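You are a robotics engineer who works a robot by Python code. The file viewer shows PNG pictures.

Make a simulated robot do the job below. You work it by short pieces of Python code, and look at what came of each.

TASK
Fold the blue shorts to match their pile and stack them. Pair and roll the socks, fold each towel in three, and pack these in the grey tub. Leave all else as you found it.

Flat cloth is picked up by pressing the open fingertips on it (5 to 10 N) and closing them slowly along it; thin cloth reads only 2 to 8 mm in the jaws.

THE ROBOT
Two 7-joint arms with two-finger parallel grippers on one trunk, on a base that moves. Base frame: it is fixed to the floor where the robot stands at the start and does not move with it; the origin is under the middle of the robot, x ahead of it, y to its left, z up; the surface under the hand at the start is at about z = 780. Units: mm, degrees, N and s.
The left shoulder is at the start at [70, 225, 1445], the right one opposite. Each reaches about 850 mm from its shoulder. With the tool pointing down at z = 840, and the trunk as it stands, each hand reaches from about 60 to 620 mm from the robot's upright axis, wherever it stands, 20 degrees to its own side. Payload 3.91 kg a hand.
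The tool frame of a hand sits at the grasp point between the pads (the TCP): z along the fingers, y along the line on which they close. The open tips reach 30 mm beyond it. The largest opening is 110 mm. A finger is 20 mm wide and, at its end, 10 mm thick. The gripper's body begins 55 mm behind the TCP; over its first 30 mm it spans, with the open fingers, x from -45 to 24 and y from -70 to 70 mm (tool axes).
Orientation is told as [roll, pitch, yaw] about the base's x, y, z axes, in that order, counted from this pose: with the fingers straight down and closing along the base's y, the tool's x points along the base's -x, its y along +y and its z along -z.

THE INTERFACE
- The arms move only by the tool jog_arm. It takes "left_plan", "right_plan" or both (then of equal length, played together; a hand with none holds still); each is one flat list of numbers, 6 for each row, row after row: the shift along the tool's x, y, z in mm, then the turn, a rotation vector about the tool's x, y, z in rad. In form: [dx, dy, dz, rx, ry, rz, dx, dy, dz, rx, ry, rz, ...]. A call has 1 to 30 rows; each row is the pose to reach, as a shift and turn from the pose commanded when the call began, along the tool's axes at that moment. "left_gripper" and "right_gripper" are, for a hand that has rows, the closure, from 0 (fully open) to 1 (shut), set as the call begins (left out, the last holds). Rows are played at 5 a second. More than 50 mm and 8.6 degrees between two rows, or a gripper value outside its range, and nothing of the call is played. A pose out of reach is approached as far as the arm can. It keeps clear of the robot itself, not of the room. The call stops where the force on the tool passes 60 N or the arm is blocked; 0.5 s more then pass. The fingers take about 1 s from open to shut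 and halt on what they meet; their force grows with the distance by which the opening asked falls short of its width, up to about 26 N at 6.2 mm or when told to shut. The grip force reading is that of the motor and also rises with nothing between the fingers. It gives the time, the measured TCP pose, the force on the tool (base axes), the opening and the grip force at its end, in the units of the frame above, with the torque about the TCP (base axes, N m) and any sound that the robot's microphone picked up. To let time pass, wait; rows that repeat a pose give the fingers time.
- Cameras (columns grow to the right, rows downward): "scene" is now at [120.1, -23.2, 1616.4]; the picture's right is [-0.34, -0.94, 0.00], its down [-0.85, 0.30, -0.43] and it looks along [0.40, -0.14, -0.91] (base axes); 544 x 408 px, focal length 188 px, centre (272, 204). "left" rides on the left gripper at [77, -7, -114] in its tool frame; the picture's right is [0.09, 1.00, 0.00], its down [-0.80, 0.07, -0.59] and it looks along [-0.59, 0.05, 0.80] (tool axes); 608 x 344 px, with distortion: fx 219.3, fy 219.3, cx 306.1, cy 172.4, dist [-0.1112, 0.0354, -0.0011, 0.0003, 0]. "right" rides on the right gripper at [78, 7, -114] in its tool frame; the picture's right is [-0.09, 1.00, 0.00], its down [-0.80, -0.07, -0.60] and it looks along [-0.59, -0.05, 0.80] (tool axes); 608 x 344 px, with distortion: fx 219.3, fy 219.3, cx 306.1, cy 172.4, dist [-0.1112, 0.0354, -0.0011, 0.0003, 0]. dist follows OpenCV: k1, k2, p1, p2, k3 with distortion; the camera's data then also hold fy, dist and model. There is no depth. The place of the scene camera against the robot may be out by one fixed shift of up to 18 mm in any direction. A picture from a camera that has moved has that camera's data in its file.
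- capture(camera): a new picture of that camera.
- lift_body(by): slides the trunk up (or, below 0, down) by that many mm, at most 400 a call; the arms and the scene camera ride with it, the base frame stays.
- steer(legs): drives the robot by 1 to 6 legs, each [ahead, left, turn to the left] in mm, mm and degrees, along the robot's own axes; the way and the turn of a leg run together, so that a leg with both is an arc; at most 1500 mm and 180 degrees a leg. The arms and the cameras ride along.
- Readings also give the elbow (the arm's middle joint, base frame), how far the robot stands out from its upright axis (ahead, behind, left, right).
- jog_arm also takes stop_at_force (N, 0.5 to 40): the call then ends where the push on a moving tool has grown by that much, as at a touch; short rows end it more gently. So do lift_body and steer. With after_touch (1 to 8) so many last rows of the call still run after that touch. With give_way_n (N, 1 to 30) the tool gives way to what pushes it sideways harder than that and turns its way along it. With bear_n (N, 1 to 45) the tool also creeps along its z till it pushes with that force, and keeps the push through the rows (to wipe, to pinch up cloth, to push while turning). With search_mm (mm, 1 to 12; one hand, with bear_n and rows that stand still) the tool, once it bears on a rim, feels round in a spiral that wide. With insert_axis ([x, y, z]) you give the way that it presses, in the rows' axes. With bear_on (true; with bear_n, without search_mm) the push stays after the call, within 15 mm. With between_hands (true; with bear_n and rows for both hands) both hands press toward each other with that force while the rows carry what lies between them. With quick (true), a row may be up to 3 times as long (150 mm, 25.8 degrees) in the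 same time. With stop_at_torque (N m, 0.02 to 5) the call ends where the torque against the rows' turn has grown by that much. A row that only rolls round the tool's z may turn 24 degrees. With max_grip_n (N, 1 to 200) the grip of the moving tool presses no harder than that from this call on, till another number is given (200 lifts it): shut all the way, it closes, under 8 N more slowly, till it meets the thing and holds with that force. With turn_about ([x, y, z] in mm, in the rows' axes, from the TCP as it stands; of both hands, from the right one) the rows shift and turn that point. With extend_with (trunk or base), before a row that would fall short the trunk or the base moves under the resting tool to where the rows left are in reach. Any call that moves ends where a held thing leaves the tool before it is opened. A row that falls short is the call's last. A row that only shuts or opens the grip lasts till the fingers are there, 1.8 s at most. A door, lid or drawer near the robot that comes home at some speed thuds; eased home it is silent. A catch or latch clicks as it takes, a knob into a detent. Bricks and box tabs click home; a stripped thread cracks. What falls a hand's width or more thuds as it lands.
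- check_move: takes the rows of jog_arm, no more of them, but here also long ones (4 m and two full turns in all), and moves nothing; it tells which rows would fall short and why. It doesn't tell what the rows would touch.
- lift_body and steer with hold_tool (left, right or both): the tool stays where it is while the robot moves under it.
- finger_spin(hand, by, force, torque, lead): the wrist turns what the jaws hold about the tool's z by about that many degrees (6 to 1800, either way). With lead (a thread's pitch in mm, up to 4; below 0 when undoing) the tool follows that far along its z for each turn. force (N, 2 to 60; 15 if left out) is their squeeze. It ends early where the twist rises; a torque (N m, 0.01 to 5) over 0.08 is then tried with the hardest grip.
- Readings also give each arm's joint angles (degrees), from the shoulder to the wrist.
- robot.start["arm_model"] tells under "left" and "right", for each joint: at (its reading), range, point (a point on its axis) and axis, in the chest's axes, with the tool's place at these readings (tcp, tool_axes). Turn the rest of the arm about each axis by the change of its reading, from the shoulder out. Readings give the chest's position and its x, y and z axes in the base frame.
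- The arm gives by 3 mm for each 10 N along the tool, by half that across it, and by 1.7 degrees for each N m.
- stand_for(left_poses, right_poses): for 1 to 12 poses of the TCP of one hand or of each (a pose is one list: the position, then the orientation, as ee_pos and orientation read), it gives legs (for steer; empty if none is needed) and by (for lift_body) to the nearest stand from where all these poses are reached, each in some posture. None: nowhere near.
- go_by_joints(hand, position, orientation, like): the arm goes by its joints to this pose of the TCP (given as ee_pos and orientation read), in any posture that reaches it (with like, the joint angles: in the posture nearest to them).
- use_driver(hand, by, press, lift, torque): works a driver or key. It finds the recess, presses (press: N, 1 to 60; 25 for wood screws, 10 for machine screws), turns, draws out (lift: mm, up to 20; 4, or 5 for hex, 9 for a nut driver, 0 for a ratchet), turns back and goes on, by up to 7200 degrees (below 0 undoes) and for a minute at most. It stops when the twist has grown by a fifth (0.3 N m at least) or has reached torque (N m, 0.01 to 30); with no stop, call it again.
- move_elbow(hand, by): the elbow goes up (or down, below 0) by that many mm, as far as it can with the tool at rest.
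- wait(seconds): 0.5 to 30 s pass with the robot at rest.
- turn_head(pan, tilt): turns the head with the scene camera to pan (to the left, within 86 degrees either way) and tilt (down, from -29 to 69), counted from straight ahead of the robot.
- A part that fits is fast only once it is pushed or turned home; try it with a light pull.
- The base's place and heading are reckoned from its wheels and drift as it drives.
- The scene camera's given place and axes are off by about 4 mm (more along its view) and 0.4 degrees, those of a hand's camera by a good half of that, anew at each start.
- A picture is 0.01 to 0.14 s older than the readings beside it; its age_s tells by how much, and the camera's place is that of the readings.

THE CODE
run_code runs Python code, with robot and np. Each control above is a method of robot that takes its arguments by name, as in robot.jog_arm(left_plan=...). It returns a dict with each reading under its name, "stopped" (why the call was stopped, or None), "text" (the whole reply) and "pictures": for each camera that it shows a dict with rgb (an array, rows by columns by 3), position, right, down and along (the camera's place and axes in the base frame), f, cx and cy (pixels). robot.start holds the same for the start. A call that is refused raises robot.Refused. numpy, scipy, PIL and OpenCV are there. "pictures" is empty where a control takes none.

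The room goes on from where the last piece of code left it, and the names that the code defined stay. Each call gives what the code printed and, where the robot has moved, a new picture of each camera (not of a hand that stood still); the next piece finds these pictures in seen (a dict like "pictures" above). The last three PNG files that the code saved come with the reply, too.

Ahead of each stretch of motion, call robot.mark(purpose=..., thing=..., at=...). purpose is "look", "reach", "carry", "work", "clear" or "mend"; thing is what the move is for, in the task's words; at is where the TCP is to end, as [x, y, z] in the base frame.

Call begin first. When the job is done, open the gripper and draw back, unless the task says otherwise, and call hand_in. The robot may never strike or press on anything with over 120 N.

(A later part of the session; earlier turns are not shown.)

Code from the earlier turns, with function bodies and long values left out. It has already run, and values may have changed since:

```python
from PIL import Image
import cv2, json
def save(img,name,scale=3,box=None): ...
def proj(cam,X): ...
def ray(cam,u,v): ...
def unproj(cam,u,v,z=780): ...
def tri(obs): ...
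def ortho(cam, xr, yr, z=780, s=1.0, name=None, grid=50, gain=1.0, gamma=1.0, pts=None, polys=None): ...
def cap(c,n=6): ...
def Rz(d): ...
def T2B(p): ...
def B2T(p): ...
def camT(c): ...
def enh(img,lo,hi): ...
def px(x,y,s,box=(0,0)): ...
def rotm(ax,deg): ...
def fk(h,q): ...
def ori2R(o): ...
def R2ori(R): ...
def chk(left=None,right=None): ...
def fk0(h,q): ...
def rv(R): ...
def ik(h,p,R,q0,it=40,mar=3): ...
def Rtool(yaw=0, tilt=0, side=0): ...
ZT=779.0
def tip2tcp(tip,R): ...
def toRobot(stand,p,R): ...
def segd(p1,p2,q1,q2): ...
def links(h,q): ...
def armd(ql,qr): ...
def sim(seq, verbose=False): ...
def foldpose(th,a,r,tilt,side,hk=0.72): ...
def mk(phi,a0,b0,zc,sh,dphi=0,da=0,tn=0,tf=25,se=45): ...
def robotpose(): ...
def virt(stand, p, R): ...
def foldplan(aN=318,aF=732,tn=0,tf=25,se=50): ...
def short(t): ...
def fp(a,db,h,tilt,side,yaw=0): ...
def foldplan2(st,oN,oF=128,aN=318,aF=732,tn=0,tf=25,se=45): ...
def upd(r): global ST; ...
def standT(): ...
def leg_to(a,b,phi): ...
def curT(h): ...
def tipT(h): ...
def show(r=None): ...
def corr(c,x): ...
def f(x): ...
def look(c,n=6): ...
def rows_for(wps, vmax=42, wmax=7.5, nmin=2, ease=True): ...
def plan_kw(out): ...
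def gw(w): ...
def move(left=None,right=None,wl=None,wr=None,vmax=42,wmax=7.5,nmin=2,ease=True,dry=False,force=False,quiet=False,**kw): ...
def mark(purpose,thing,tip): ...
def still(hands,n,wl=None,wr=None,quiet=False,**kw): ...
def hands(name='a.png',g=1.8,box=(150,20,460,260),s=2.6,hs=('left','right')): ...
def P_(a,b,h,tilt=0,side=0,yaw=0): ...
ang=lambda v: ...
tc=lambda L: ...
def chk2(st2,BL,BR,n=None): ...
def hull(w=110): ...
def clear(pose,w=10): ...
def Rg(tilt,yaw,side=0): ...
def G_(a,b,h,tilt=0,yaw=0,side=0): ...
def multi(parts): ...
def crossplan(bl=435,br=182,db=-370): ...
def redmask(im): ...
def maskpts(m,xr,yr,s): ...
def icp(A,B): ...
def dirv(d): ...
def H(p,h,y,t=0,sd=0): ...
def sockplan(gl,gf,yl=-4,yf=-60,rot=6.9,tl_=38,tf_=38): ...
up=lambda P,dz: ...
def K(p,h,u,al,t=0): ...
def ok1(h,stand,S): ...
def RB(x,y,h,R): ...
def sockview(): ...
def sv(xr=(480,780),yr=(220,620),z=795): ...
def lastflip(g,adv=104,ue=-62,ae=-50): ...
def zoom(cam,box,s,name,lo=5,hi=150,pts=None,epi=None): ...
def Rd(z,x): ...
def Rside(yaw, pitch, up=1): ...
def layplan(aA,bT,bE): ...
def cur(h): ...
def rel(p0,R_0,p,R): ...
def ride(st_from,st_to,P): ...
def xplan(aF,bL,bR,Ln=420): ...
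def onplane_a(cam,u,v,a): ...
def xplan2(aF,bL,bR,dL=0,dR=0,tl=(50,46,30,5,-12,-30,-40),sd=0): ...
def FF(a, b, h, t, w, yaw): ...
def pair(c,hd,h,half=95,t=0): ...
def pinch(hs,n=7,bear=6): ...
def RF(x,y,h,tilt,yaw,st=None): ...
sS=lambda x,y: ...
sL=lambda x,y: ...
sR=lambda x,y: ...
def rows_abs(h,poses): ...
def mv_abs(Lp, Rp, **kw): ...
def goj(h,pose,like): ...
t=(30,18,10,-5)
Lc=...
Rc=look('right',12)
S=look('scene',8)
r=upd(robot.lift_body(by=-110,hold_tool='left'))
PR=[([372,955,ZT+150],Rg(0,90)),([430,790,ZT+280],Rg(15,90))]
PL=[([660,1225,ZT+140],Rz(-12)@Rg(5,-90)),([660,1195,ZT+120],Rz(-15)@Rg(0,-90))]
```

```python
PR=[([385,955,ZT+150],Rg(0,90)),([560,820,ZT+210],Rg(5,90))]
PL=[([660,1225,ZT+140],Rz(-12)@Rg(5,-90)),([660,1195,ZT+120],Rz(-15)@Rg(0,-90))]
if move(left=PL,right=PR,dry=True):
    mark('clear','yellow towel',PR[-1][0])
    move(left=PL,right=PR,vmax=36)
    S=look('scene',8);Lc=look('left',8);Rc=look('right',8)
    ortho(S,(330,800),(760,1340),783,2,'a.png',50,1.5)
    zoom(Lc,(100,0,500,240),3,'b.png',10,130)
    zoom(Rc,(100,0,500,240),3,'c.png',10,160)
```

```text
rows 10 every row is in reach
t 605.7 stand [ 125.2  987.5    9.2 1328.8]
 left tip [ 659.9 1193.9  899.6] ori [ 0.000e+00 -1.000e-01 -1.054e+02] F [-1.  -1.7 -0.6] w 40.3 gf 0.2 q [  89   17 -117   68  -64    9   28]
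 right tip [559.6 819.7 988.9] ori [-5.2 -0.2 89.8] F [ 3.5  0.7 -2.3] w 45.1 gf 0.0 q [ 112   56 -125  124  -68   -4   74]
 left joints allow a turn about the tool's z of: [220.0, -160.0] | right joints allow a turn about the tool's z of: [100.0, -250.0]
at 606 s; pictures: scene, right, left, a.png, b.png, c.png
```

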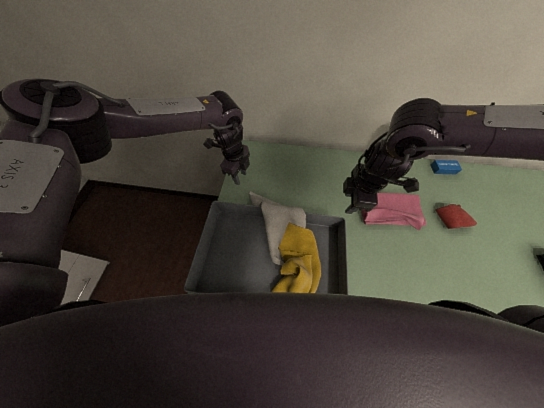

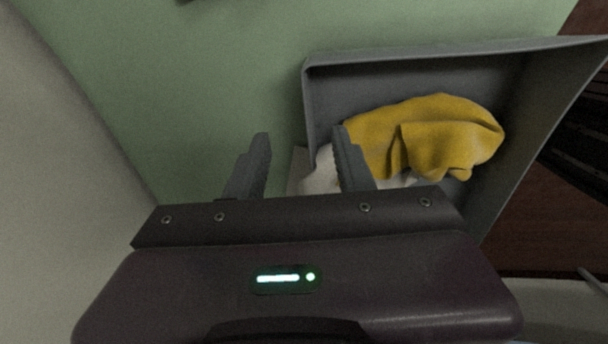

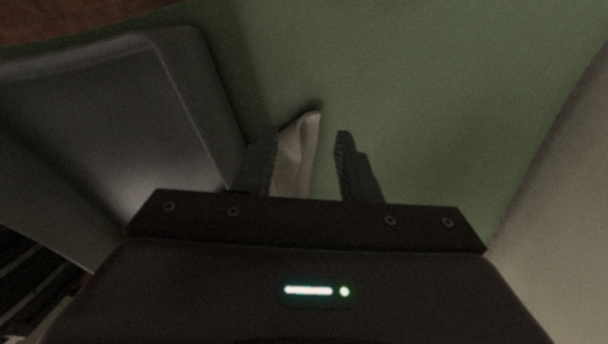

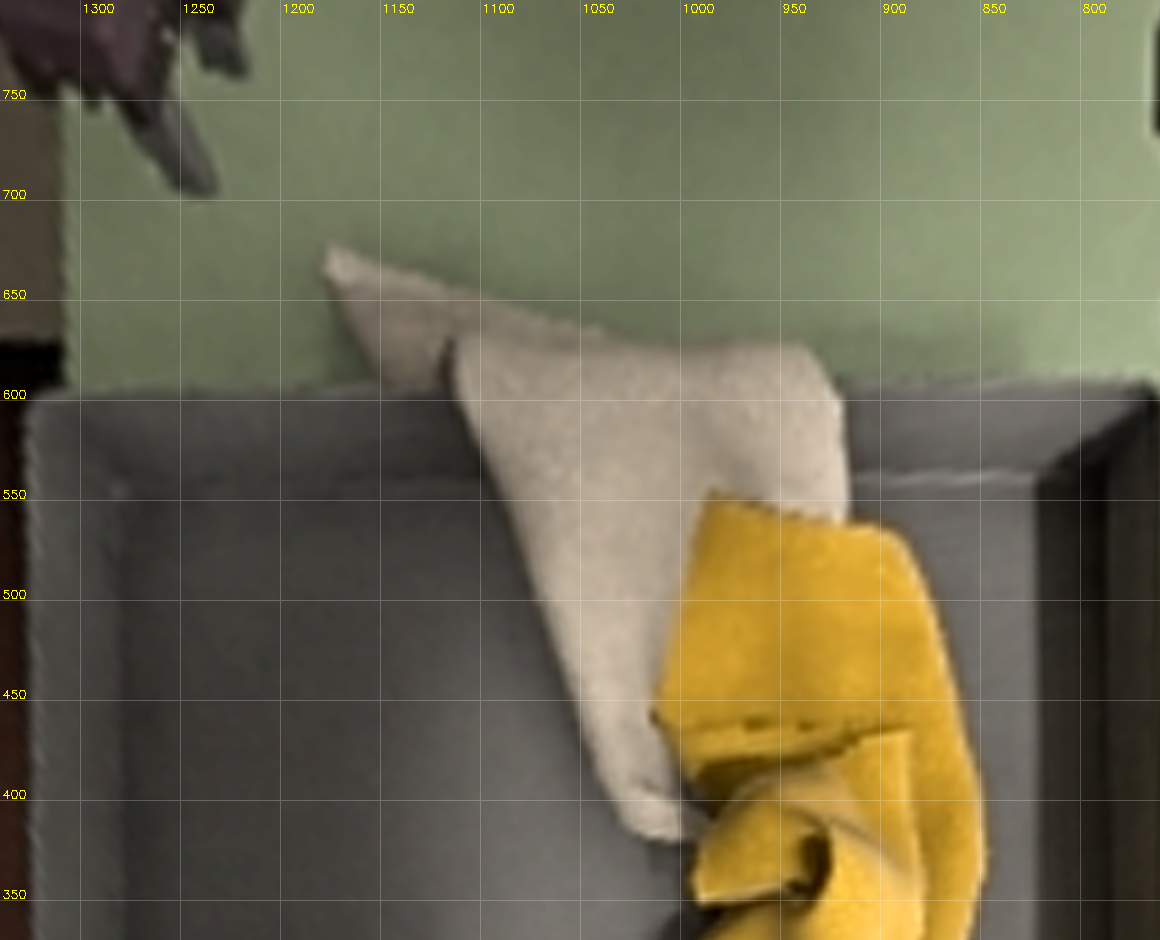

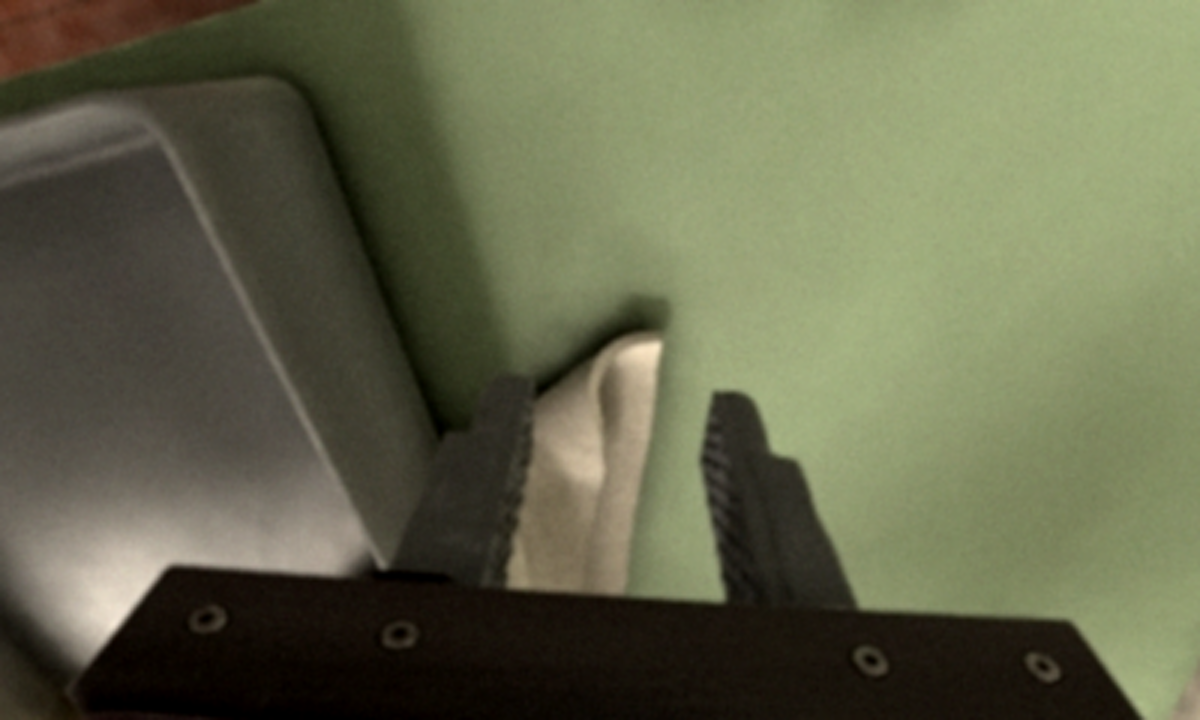

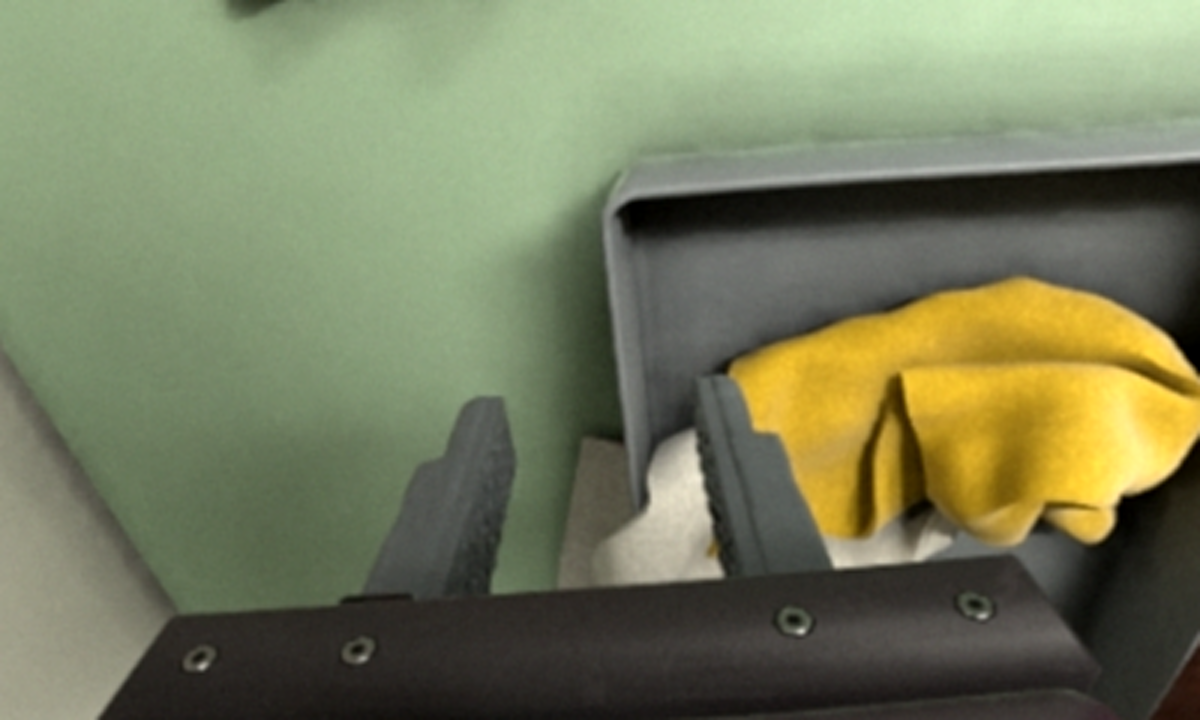

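```python
Rc=look('right',12);Lc=look('left',12)
print(Rc['position'],Lc['position'])
zoom(Rc,(260,40,380,205),7,'a.png',10,170)
print('W2',np.round(unproj(Rc,294.3,145.7,783)),np.round(unproj(Rc,286,195,783)),'wallfoot',np.round(unproj(Rc,307,147,783)))
print('W1',tri([(Lc,320.5,113),(S,251,192)]), np.round(unproj(Lc,320.5,113,783)),np.round(unproj(Lc,309,195,783)))
print('rim corner R',tri([(Rc,302.5,69),(S,345,217)]))
print('rim corner L',tri([(Lc,150,38),(S,213,202.5)]))
print('foot L',np.round(unproj(Lc,202,30,779)),np.round(unproj(Lc,246,143,779)))
zoom(S,(180,180,360,300),6,'b.png',10,170)
```

```text
[ 536.31078404  742.0589816  1134.98249024] [ 673.85711904 1270.59131239 1043.2       ]
W2 [606. 940. 783.] [ 641. 1062.  783.] wallfoot [583. 944. 783.]
W1 (array([ 671.69382316, 1168.34436399,  783.29615242]), [array([-0.5, -0.4]), array([ 0.1, -0.1])]) [ 672. 1168.  783.] [ 634. 1036.  783.]
rim corner R (array([565.33518502, 789.07895506, 879.22360214]), [array([ 0.4, -0.4]), array([-0.1, -0.2])])
rim corner L (array([ 555.82914641, 1284.27983794,  862.32078185]), [array([-2.7, -2.7]), array([ 0.6, -0. ])])
foot L [ 563. 1282.  779.] [ 565. 1142.  779.]
at 606 s; pictures: a.png, b.png
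```

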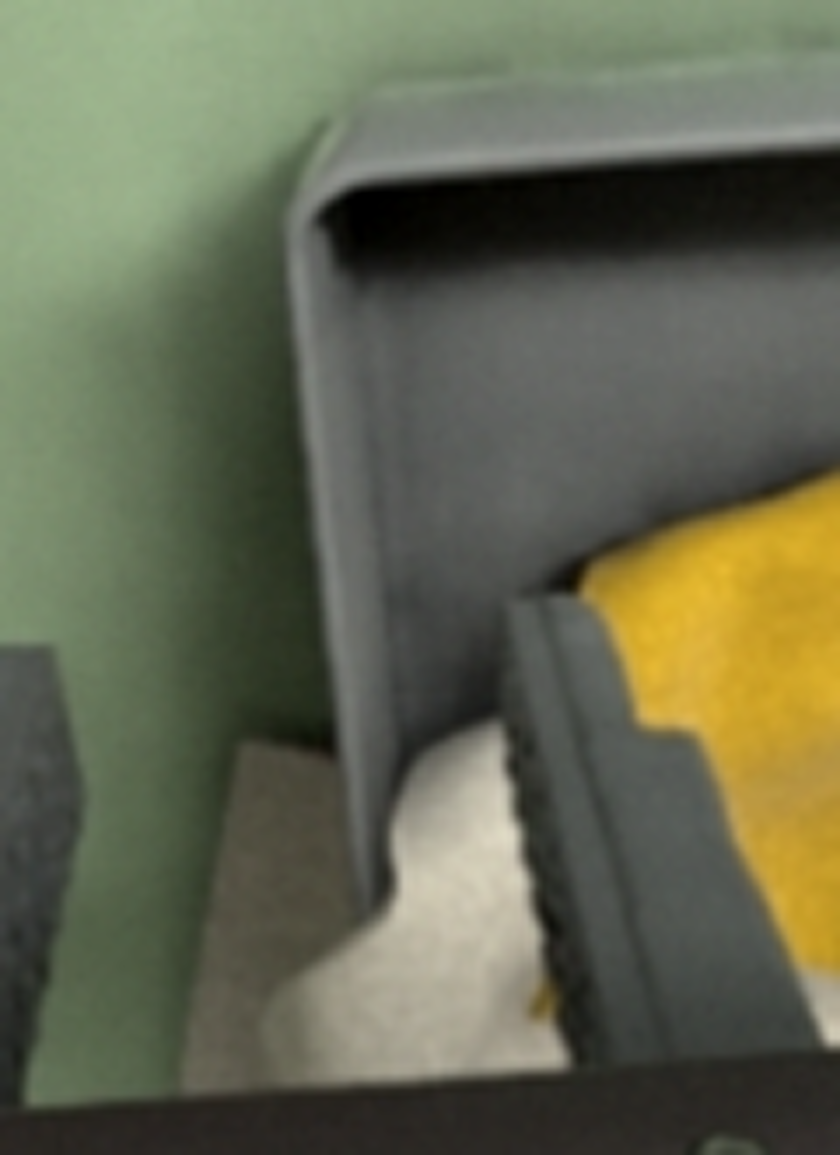

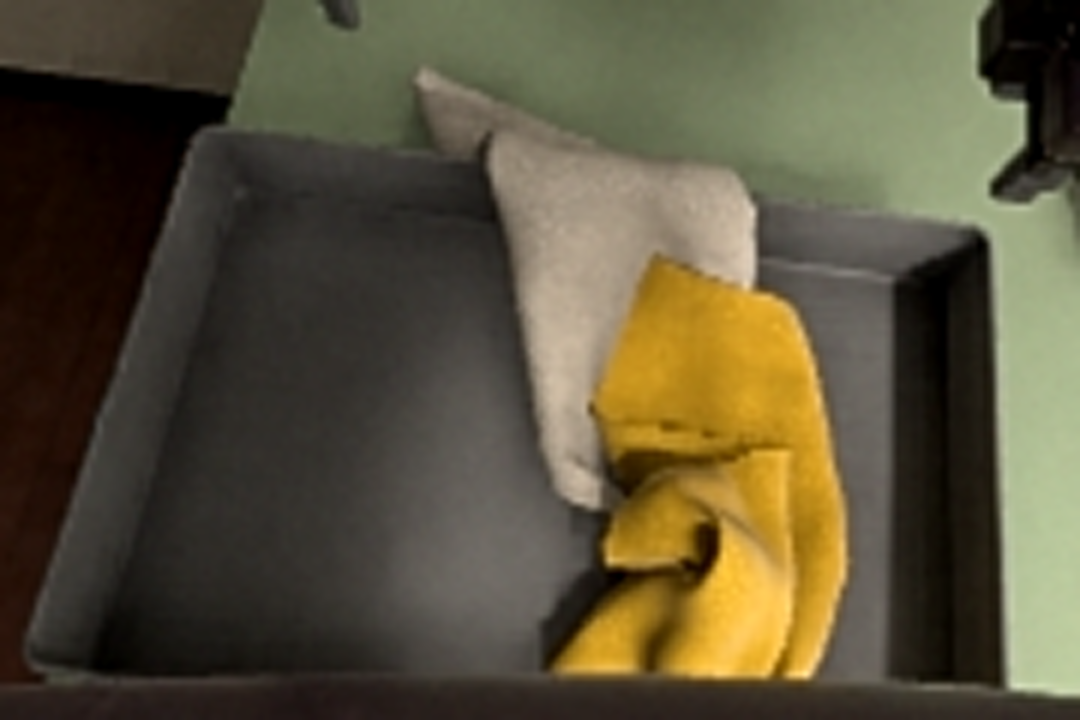

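```python
yw=-16
n=np.array([np.cos(np.radians(yw)),np.sin(np.radians(yw))]);e=np.array([-n[1],n[0]])
W1=np.array([672,1168.]);W2=np.array([606,940.])
cL=W1-30*e-13*n; cR=W2+20*e-11*n
RL=Rz(yw)@Rg(-6,-90);RR=Rz(yw)@Rg(-25,90)
gL=(np.array([*cL,ZT+9]),RL);gR=(np.array([*cR,ZT+15]),RR)
back=lambda p,d:(p[0]-p[1][:,2]*d,p[1])
print(cL,cR,clear(gL,34),clear(gR,32))
PL=[back(gL,85),back(gL,40)];PR=[back(gR,150),back(gR,45)]
if move(left=PL+[gL],right=PR+[gR],dry=True):
    mark('reach','white towel',gL[0])
    move(left=PL,right=PR,wl=34,wr=32,vmax=36)
    Lc=look('left',6);Rc=look('right',6)
    def tips(p,w): return [p[0]+p[1][:,1]*s*w/2+p[1][:,0]*x for s in(-1,1) for x in(-10,10)]
    a=zoom(Lc,(200,40,420,205),3,None,10,130,pts=tips(gL,34));b=zoom(Rc,(200,40,420,205),3,None,10,150,pts=tips(gR,32))
    save(np.hstack([a,b]),'a.png',1)
```

```text
[ 651.23447728 1142.74543475] [600.93886846 962.25724483] (86, 6) (62, 5)
rows 12 every row is in reach
t 609.0 stand [ 125.2  987.5    9.2 1328.7]
 left tip [ 654.7 1142.9  827.6] ori [-5.800e+00  1.000e-01 -1.057e+02] F [-0.4 -0.8 -1.1] w 34.3 gf 0.1 q [  78    0 -121   44  -65   15   25]
 right tip [619.2 956.4 835.1] ori [25.   0.1 73.9] F [2.4 0.4 0.1] w 32.1 gf 0.0 q [  80   10 -123   51  -64   36   69]
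 left joints allow a turn about the tool's z of: [210.0, -170.0] | right joints allow a turn about the tool's z of: [120.0, -260.0]
at 609 s; pictures: scene, right, left, a.png
```

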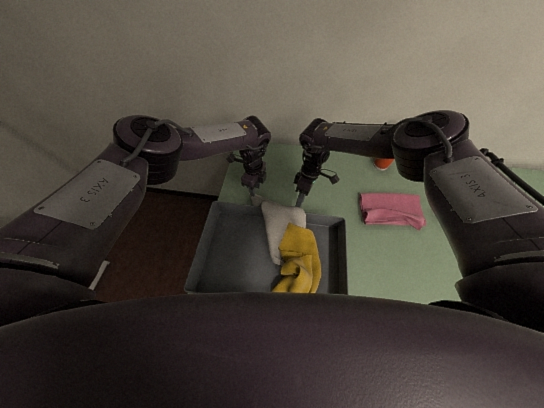

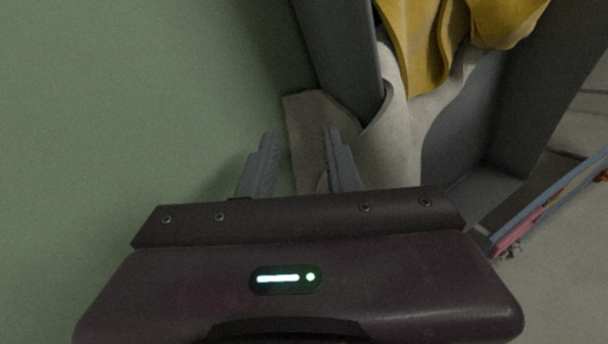

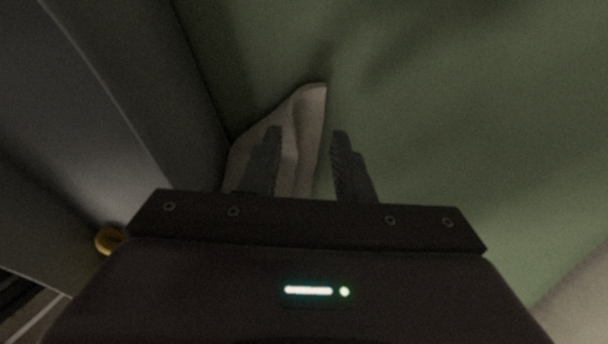

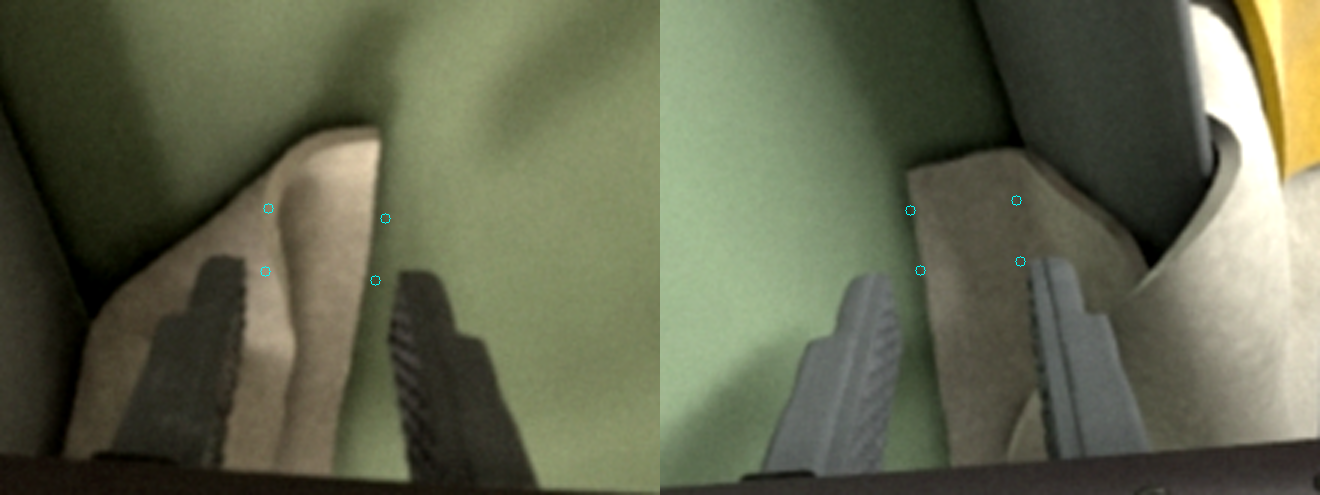

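```python
gL=(np.array([*(cL+3*e),ZT+8]),RL);gR=(np.array([*(cR+2.5*n-2*e),ZT+14]),RR)
move(left=[gL],right=[gR],vmax=20,stop_at_force=10)
pinch(['left','right'])
hands('a.png',2.0)
```

```text
t 611.8 stand [ 125.2  987.5    9.2 1328.7]
 left tip [ 652.3 1145.5  786.4] ori [-6.400e+00 -1.000e-01 -1.062e+02] F [ 0.8  0.6 -1. ] w 34.3 gf 0.1 q [  72   -6 -125   32  -62   19   21]
 right tip [602.6 959.9 792.8] ori [25.1  0.1 74. ] F [ 1.9 -0.7  0.3] w 32.1 gf 0.2 q [  74    8 -124   47  -61   34   69]
 left joints allow a turn about the tool's z of: [210.0, -180.0] | right joints allow a turn about the tool's z of: [130.0, -260.0]
t 616.6 stand [ 125.2  987.5    9.2 1328.7]
 left tip [ 651.8 1145.5  790.3] ori [-6.30e+00  1.00e-01 -1.06e+02] F [-2.3 -0.   6.4] w 4.8 gf 25.7 q [  72   -6 -124   32  -62   18   22]
 right tip [597.8 961.1 783.9] ori [25.1  0.  73.9] F [ 3.  -0.3  5. ] w 0.0 gf 20.6 q [  73    8 -124   45  -60   34   69]
 left joints allow a turn about the tool's z of: [210.0, -180.0] | right joints allow a turn about the tool's z of: [130.0, -260.0]
at 617 s; pictures: scene, right, left, a.png
```

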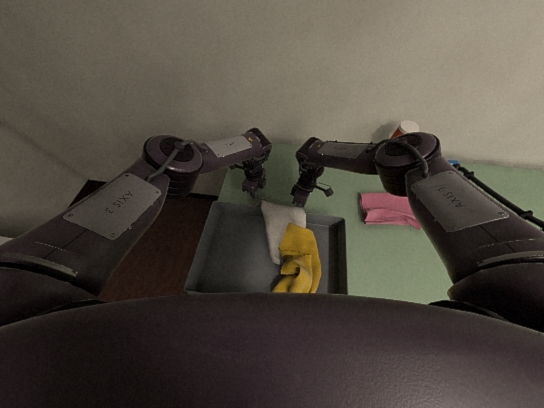

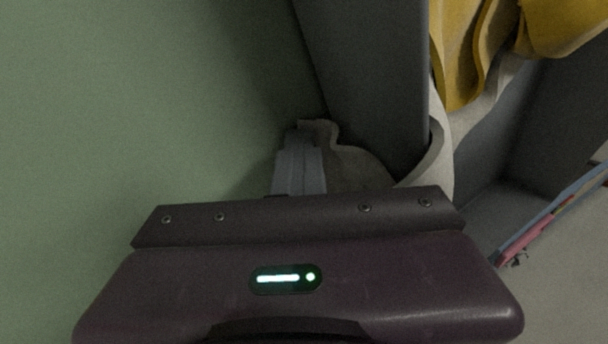

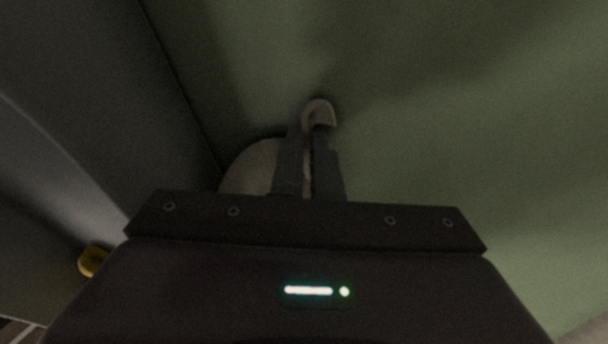

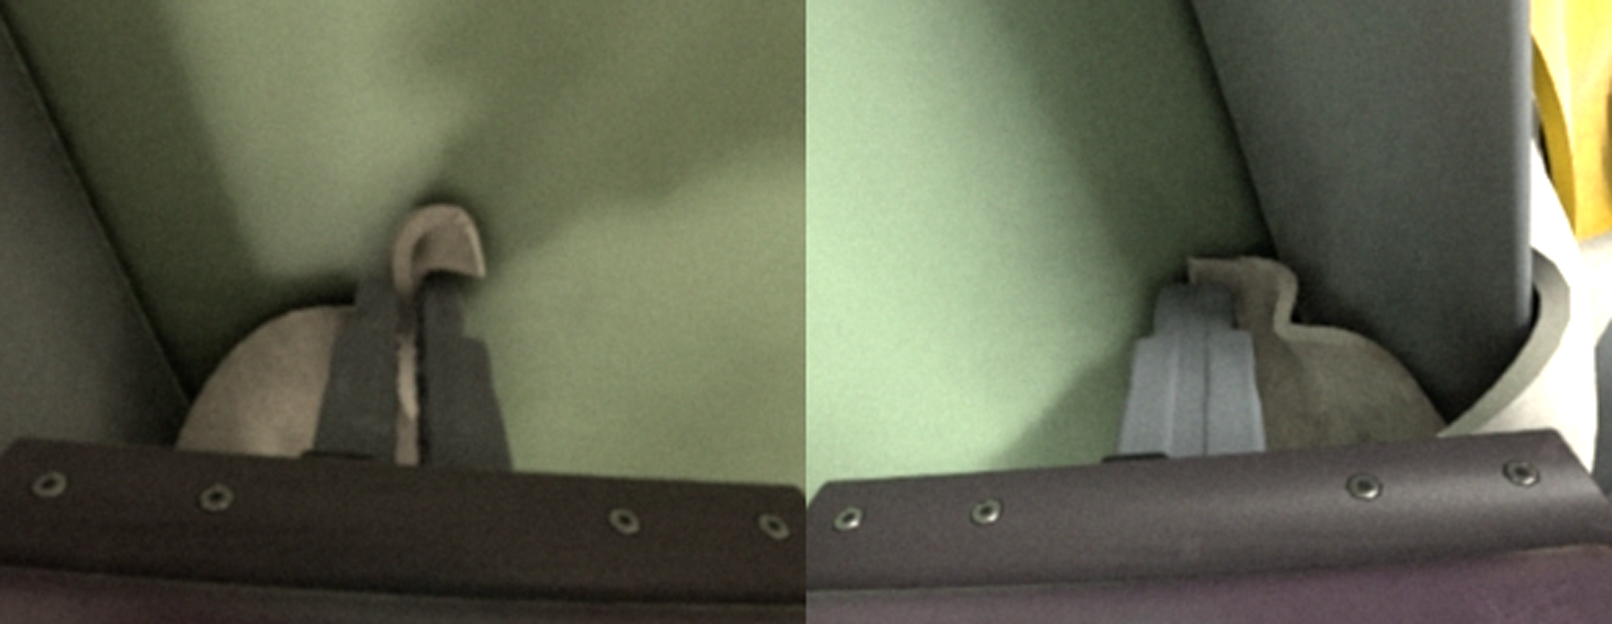

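```python
p0=tipT('right')
p1=np.array([*(p0[:2]+48*n+7*e),p0[2]+1])
PR=[(p1,Rz(yw)@Rg(-7,90))]
if move(right=PR,dry=True):
    mark('mend','white towel',p1)
    move(right=PR,vmax=8,bear_n=5)
    hands('a.png',2.0,hs=('right',),s=3.5)
    S=look('scene',6);zoom(S,(220,160,360,260),7,'b.png',10,170)
```

```text
rows 4 every row is in reach
t 618.2 stand [ 125.2  987.5    9.2 1328.7]
 left tip [ 651.5 1145.6  790.4] ori [-6.30e+00  1.00e-01 -1.06e+02] F [-2.3 -0.5  6.1] w 4.8 gf 26.2 q [  72   -6 -125   32  -62   18   21]
 right tip [643.3 956.2 783.1] ori [ 7.1 -0.2 74.4] F [-1.9  0.3  5.7] w 0.0 gf 20.1 q [  76   12 -122   58  -55   12   75]
 right joints allow a turn about the tool's z of: [240.0, -260.0]
at 618 s; pictures: scene, right, a.png, b.png
```

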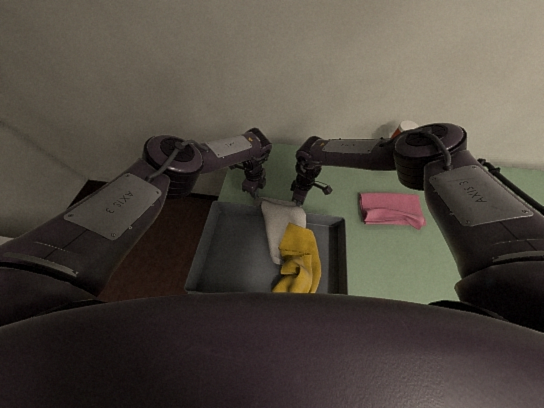

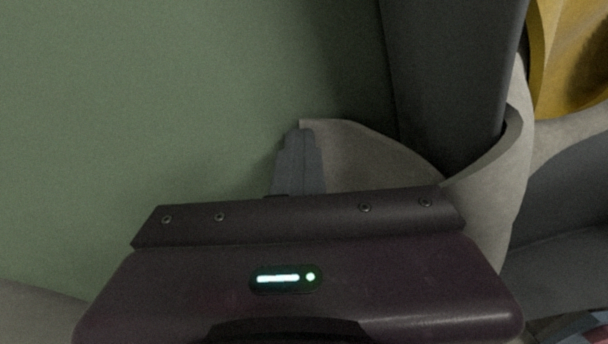

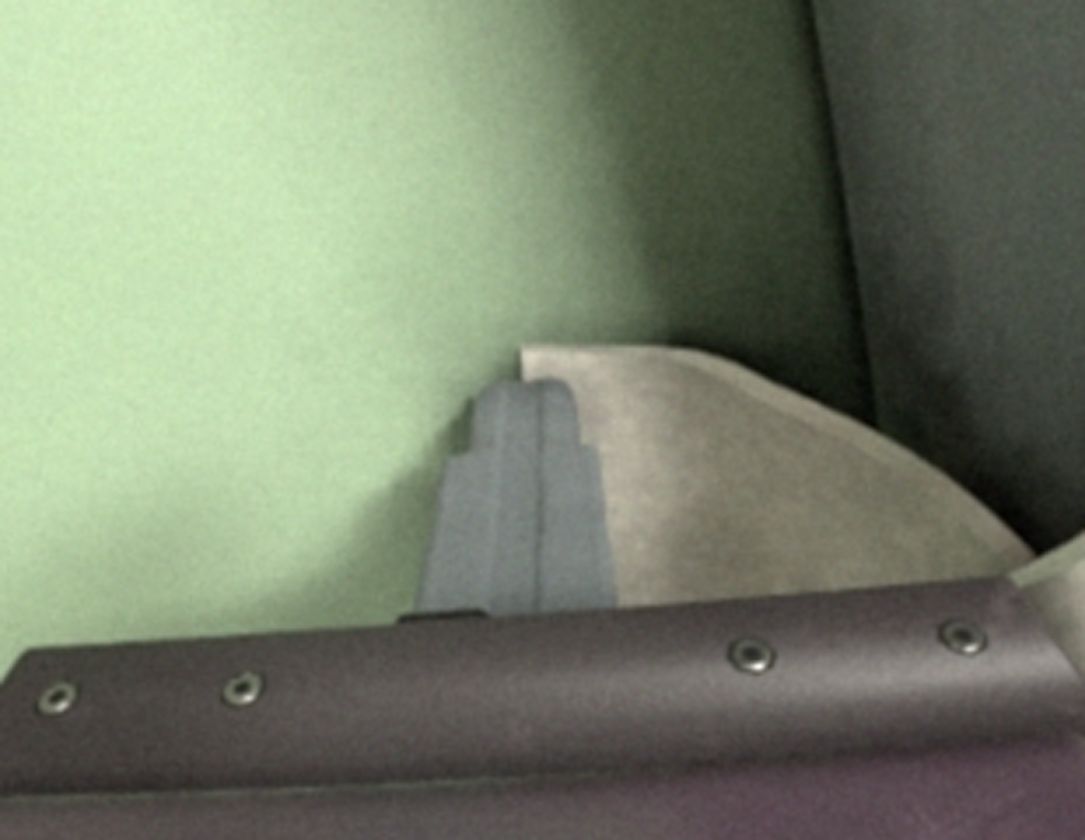

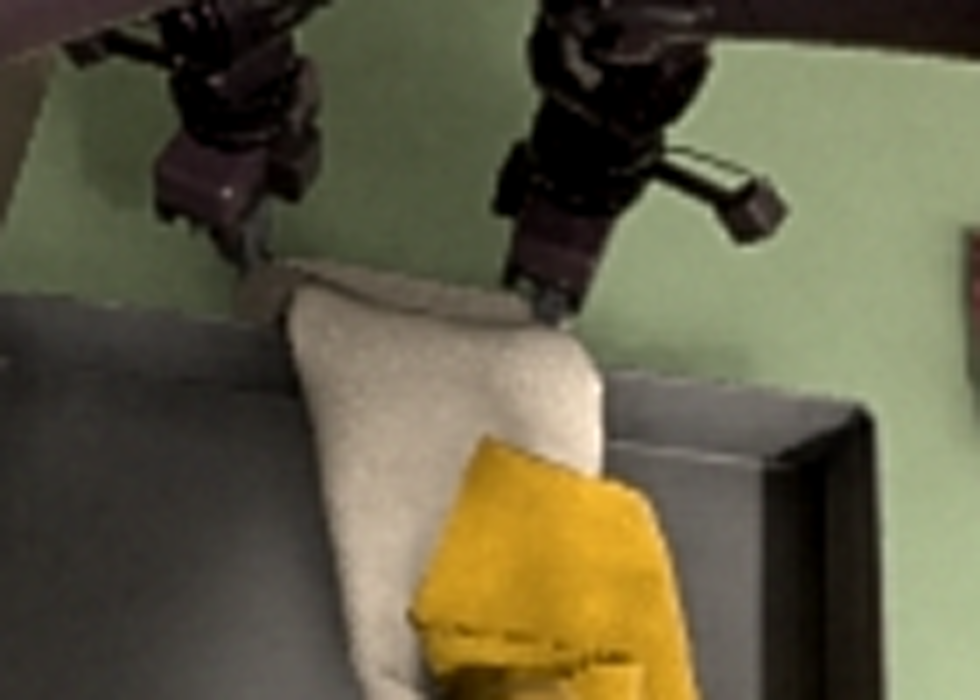

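```python
p0=tipT('right');RR=Rz(yw)@Rg(-5,90)
mark('mend','white towel',[*(p0[:2]-15*n+3*e),ZT+8])
move(right=[(p0+[0,0,22],RR)],vmax=20,quiet=True)
move(right=[(np.array([*(p0[:2]-14*n+4*e),ZT+24]),RR)],wr=38,vmax=6,nmin=4,quiet=True)
Rc=look('right',4)
gR=(np.array([*(p0[:2]-15*n+4*e),ZT+8]),RR)
zoom(Rc,(220,60,420,205),5,'a.png',10,150,pts=tips(gR,38))
```

```text
t 619.7 stand [ 125.3  987.5    9.2 1328.6] STOPPED: stopped in row 3 (right hand): the held thing left the tool; the commanded pose is now the measured one
 left tip [ 652.8 1145.6  791.5] ori [-6.300e+00  1.000e-01 -1.061e+02] F [-1.2 -1.3  4.3] w 4.6 gf 26.0 q [  73   -5 -124   33  -63   18   22]
 right tip [643.6 955.3 802.4] ori [ 5.   0.2 74. ] F [ 2.  -1.2 -2.2] w 0.0 gf 20.1 q [  78   15 -120   64  -56    8   78]
 right joints allow a turn about the tool's z of: [110.0, -270.0] | stopped in row 3 (right hand): the held thing left the tool; the commanded pose is now the measured one
at 621 s; pictures: scene, right, a.png
```

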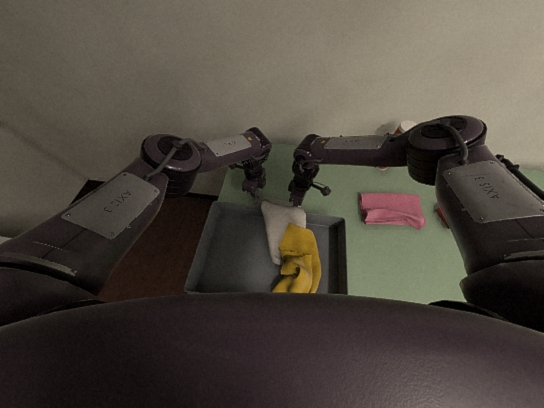

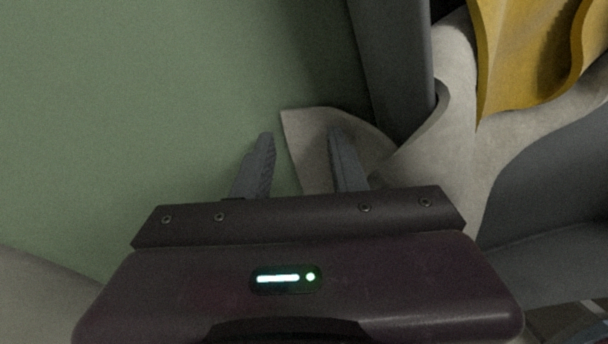

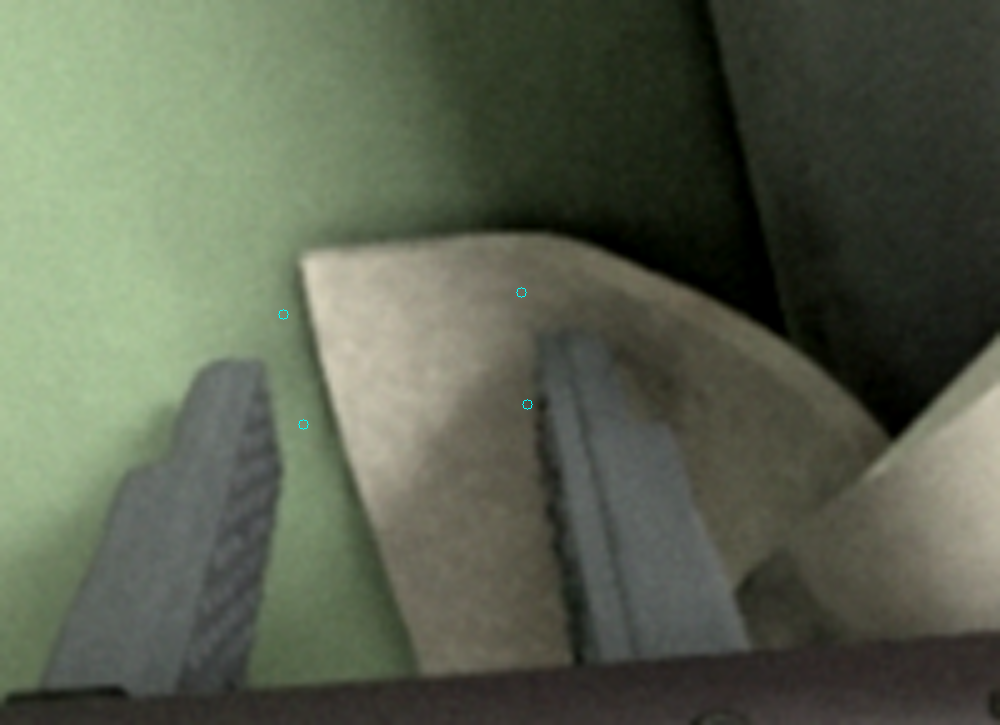

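```python
gR=(np.array([*(p0[:2]-16.5*n+4*e),ZT+8]),Rz(-12)@Rg(-4,90))
move(right=[gR],vmax=12,quiet=True)
pinch(['right'])
hands('a.png',2.0)
```

```text
t 625.8 stand [ 125.2  987.5    9.2 1328.7]
 left tip [ 652.6 1145.5  791.8] ori [-6.10e+00  1.00e-01 -1.06e+02] F [-0.9 -1.3  3.8] w 4.4 gf 25.5 q [  73   -5 -124   33  -62   18   22]
 right tip [629.1 965.4 783.9] ori [ 4.1 -0.5 78.1] F [ 0.9 -0.3  6.3] w 4.0 gf 26.1 q [  76   14 -121   65  -54    5   76]
 right joints allow a turn about the tool's z of: [250.0, -260.0]
at 626 s; pictures: scene, right, a.png
```

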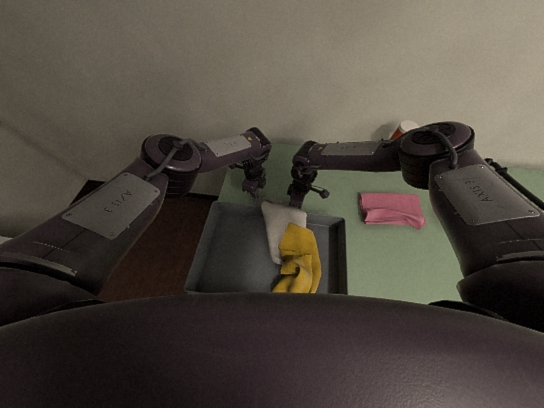

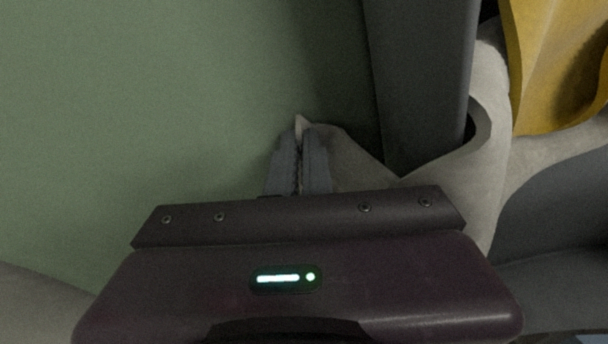

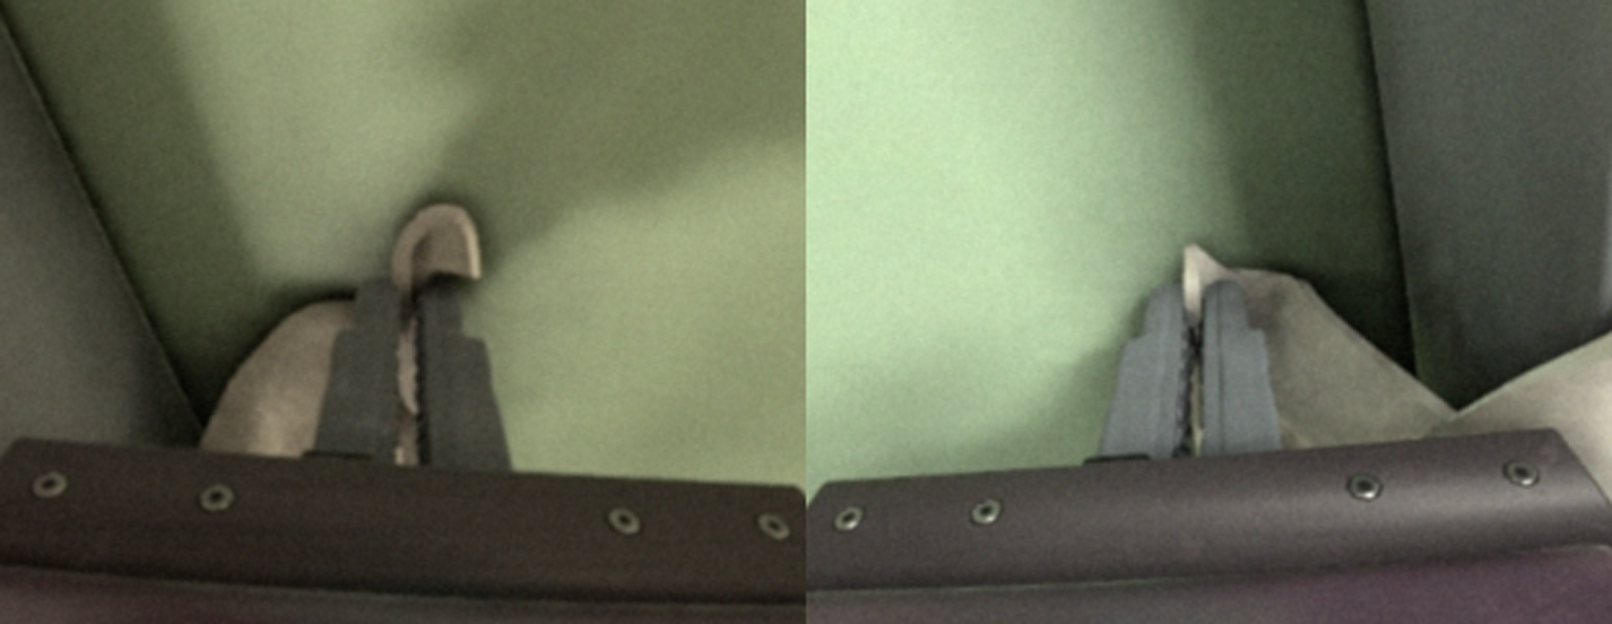

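```python
import time
def sim2d(path,L=430,ell=30,mu=0.3,ds=13.5,wall=None,speed=110,snap=None,x0=None,th=4.5):
    # path: list of (x,h,tilt_deg); node 0 at the finger tips. cloth leaves along the fingers (tilt>0: pointing to +x)
    N=int(round(L/ds));ds=L/N;g=9810.;B=g*ell**3;dt=1.2e-4;ks=0.35/dt**2
    P=np.array(path,float);s=np.r_[0,np.cumsum(np.hypot(*np.diff(P[:,:2],axis=0).T)+0.3*abs(np.diff(P[:,2])))];T=s/speed+0.4
    X=np.zeros((N+2,2));X[:,0]=P[0,0];X[:,1]=P[0,1]-ds*(np.arange(N+2)-1)
    if x0 is not None: X=x0.copy()
    V=np.zeros_like(X);kb=B/ds**4;out=[];k=0;nt=int((T[-1]+0.4)/dt)
    idx=np.arange(N+2);far=abs(idx[:,None]-idx[None,:])>3;lower=far&(idx[None,:]>idx[:,None])
    fl=np.zeros(N+2);sup=np.full(N+2,-1)
    for it in range(nt):
        t=it*dt
        if it%20==0:
            # floor height under each node: layers laid earlier
            m=lower&(abs(X[:,None,0]-X[None,:,0])<ds*0.6)&(X[None,:,1]<X[:,None,1]+1)&(X[None,:,1]<fl[None,:]+3)
            hh=np.where(m,X[None,:,1]+th,0);fl=np.minimum(hh.max(1),2*th);sup=np.where(fl>0,hh.argmax(1),-1)
            p=np.array([np.interp(t,T,P[:,j]) for j in range(3)]);pn=np.array([np.interp(t+20*dt,T,P[:,j]) for j in range(3)])
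        q=p+(pn-p)*(it%20)/20;a=np.radians(q[2]);X[1]=q[:2];X[0]=q[:2]-ds*np.array([np.sin(a),-np.cos(a)])
        D=X[1:]-X[:-1];l=np.hypot(D[:,0],D[:,1]);U=D/l[:,None]
        f=(ks*(l-ds))[:,None]*U
        ang=np.arctan2(U[:-1,0]*U[1:,1]-U[:-1,1]*U[1:,0],(U[:-1]*U[1:]).sum(1))
        M=kb*ds*ang;Nn=np.c_[-U[:,1],U[:,0]];sh=np.zeros(N+1);sh[1:]+=M;sh[:-1]-=M
        f+=sh[:,None]*Nn
        F=np.zeros_like(X);F[:-1]+=f;F[1:]-=f;F[:,1]-=g
        V+=dt*(F-9*V);dv=V[1:]-V[:-1];V[:-1]+=0.004*dv;V[1:]-=0.004*dv;V[:2]=0
        pen=(X[:,1]+dt*V[:,1]<fl)
        if pen.any():
            dz=np.where(pen,np.minimum((fl-X[:,1])/dt,15)-V[:,1],0);dz=np.maximum(dz,0);V[:,1]+=dz
            vr=V[:,0]-np.where(sup>=0,V[sup,0],0);m_=np.where(sup>=0,0.9,mu)
            V[:,0]-=np.sign(vr)*np.minimum(abs(vr),m_*dz)
        if wall is not None:
            w=(X[:,0]+dt*V[:,0]>wall)&(X[:,1]<95);V[w,0]=np.minimum((wall-X[w,0])/dt,0)
        X+=dt*V
        while k<len(T) and t>=T[k]: out.append(X.copy());k+=1
    out.append(X.copy())
    return out
def drawsim(res,name,s=1.6,xr=(-260,90),H_=480):
    ims=[]
    for out in res:
        im=np.full((int(H_*s),int((xr[1]-xr[0])*s),3),255,np.uint8)
        for x in range(-250,100,50): cv2.line(im,(int((x-xr[0])*s),0),(int((x-xr[0])*s),im.shape[0]),(220,220,220),1)
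        for i,X in enumerate(out):
            q=np.c_[(X[1:,0]-xr[0])*s,(H_-10-X[1:,1])*s].astype(np.int32)
            c=(0,0,0) if i==len(out)-1 else tuple(int(v) for v in cv2.applyColorMap(np.uint8([[i*255//len(out)]]),cv2.COLORMAP_JET)[0,0])
            cv2.polylines(im,[q],False,c,2 if i==len(out)-1 else 1)
        ims.append(im)
    Image.fromarray(np.hstack(ims)).save(name)
def folds(X):
    x=X[1:,0][::-1];i1=np.argmin(x[:len(x)*5//10]);i2=i1+np.argmax(x[i1:]);return dict(hem=round(x[0]),f1=round(x[i1]),f2=round(x[i2]),end=round(x[-1]),s1=round(i1/(len(x)-1),2),s2=round(i2/(len(x)-1),2))
pa=[(5,440,20),(-15,415,20),(-125,290,10),(-95,265,5),(5,160,-5),(10,125,0),(-50,70,20),(-125,22,40)]
t0=time.time();res=[sim2d(pa,ell=e_,wall=4,speed=200) for e_ in (22,32)];print(time.time()-t0)
for o in res: print(folds(o[-1]))
drawsim(res,'a.png')
```

```text
3.6637651920318604
{'hem': -129, 'f1': -129, 'f2': 4, 'end': -125, 's1': np.float64(0.0), 's2': np.float64(0.31)}
{'hem': -133, 'f1': -133, 'f2': 4, 'end': -125, 's1': np.float64(0.0), 's2': np.float64(0.34)}
at 626 s; pictures: a.png
```

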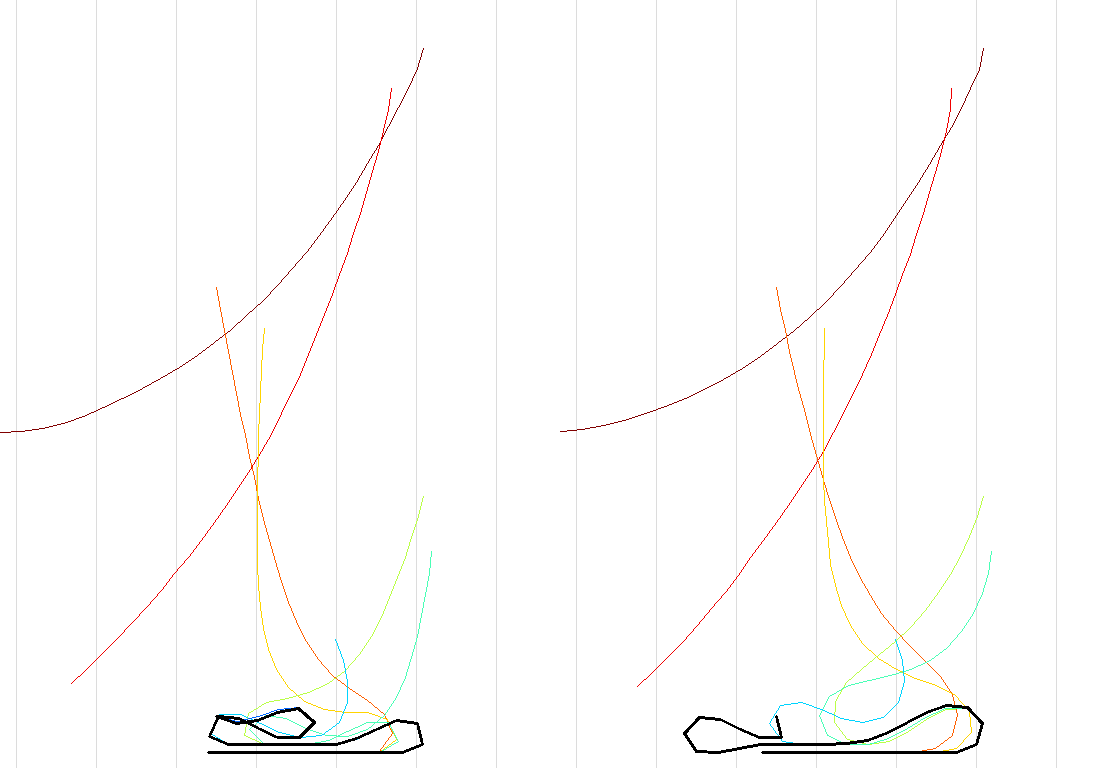

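```python
def hang0(p,L=430,ds=13.5):
    N=int(round(L/ds));ds=L/N;a=np.radians(p[2])*np.exp(-np.arange(N+1)*ds/8.)
    D=np.c_[np.sin(a),-np.cos(a)]*ds;X=np.zeros((N+2,2));X[1]=p[:2];X[0]=X[1]-D[0];X[2:]=X[1]+np.cumsum(D[1:],0);return X
def run2(pa,L=430,ells=(22,32),mu=0.3,wall=4,speed=120,name='a.png'):
    res=[sim2d(pa,L=L,ell=e_,wall=wall,speed=speed,mu=mu,x0=hang0(pa[0],L)) for e_ in ells]
    for o in res: print(folds(o[-1]))
    if name: drawsim(res,name)
    return res
pa=[(-12,445,20),(-30,420,20),(-125,290,10),(-95,265,5),(5,160,-5),(10,125,0),(-50,70,20),(-125,22,40)]
res=run2(pa)
pa=[(-12,445,20),(-30,420,20),(-135,290,10),(-20,265,-5),(25,190,-15),(10,130,0),(-70,95,20),(-135,25,40)]
res=run2(pa,name='b.png')
```

```text
{'hem': -10, 'f1': -138, 'f2': -44, 'end': -125, 's1': np.float64(0.31), 's2': np.float64(0.56)}
{'hem': -87, 'f1': -87, 'f2': -61, 'end': -125, 's1': np.float64(0.47), 's2': np.float64(0.84)}
{'hem': 4, 'f1': -101, 'f2': -27, 'end': -135, 's1': np.float64(0.25), 's2': np.float64(0.72)}
{'hem': -85, 'f1': -89, 'f2': -89, 'end': -135, 's1': np.float64(0.47), 's2': np.float64(0.47)}
at 626 s; pictures: a.png, b.png
```

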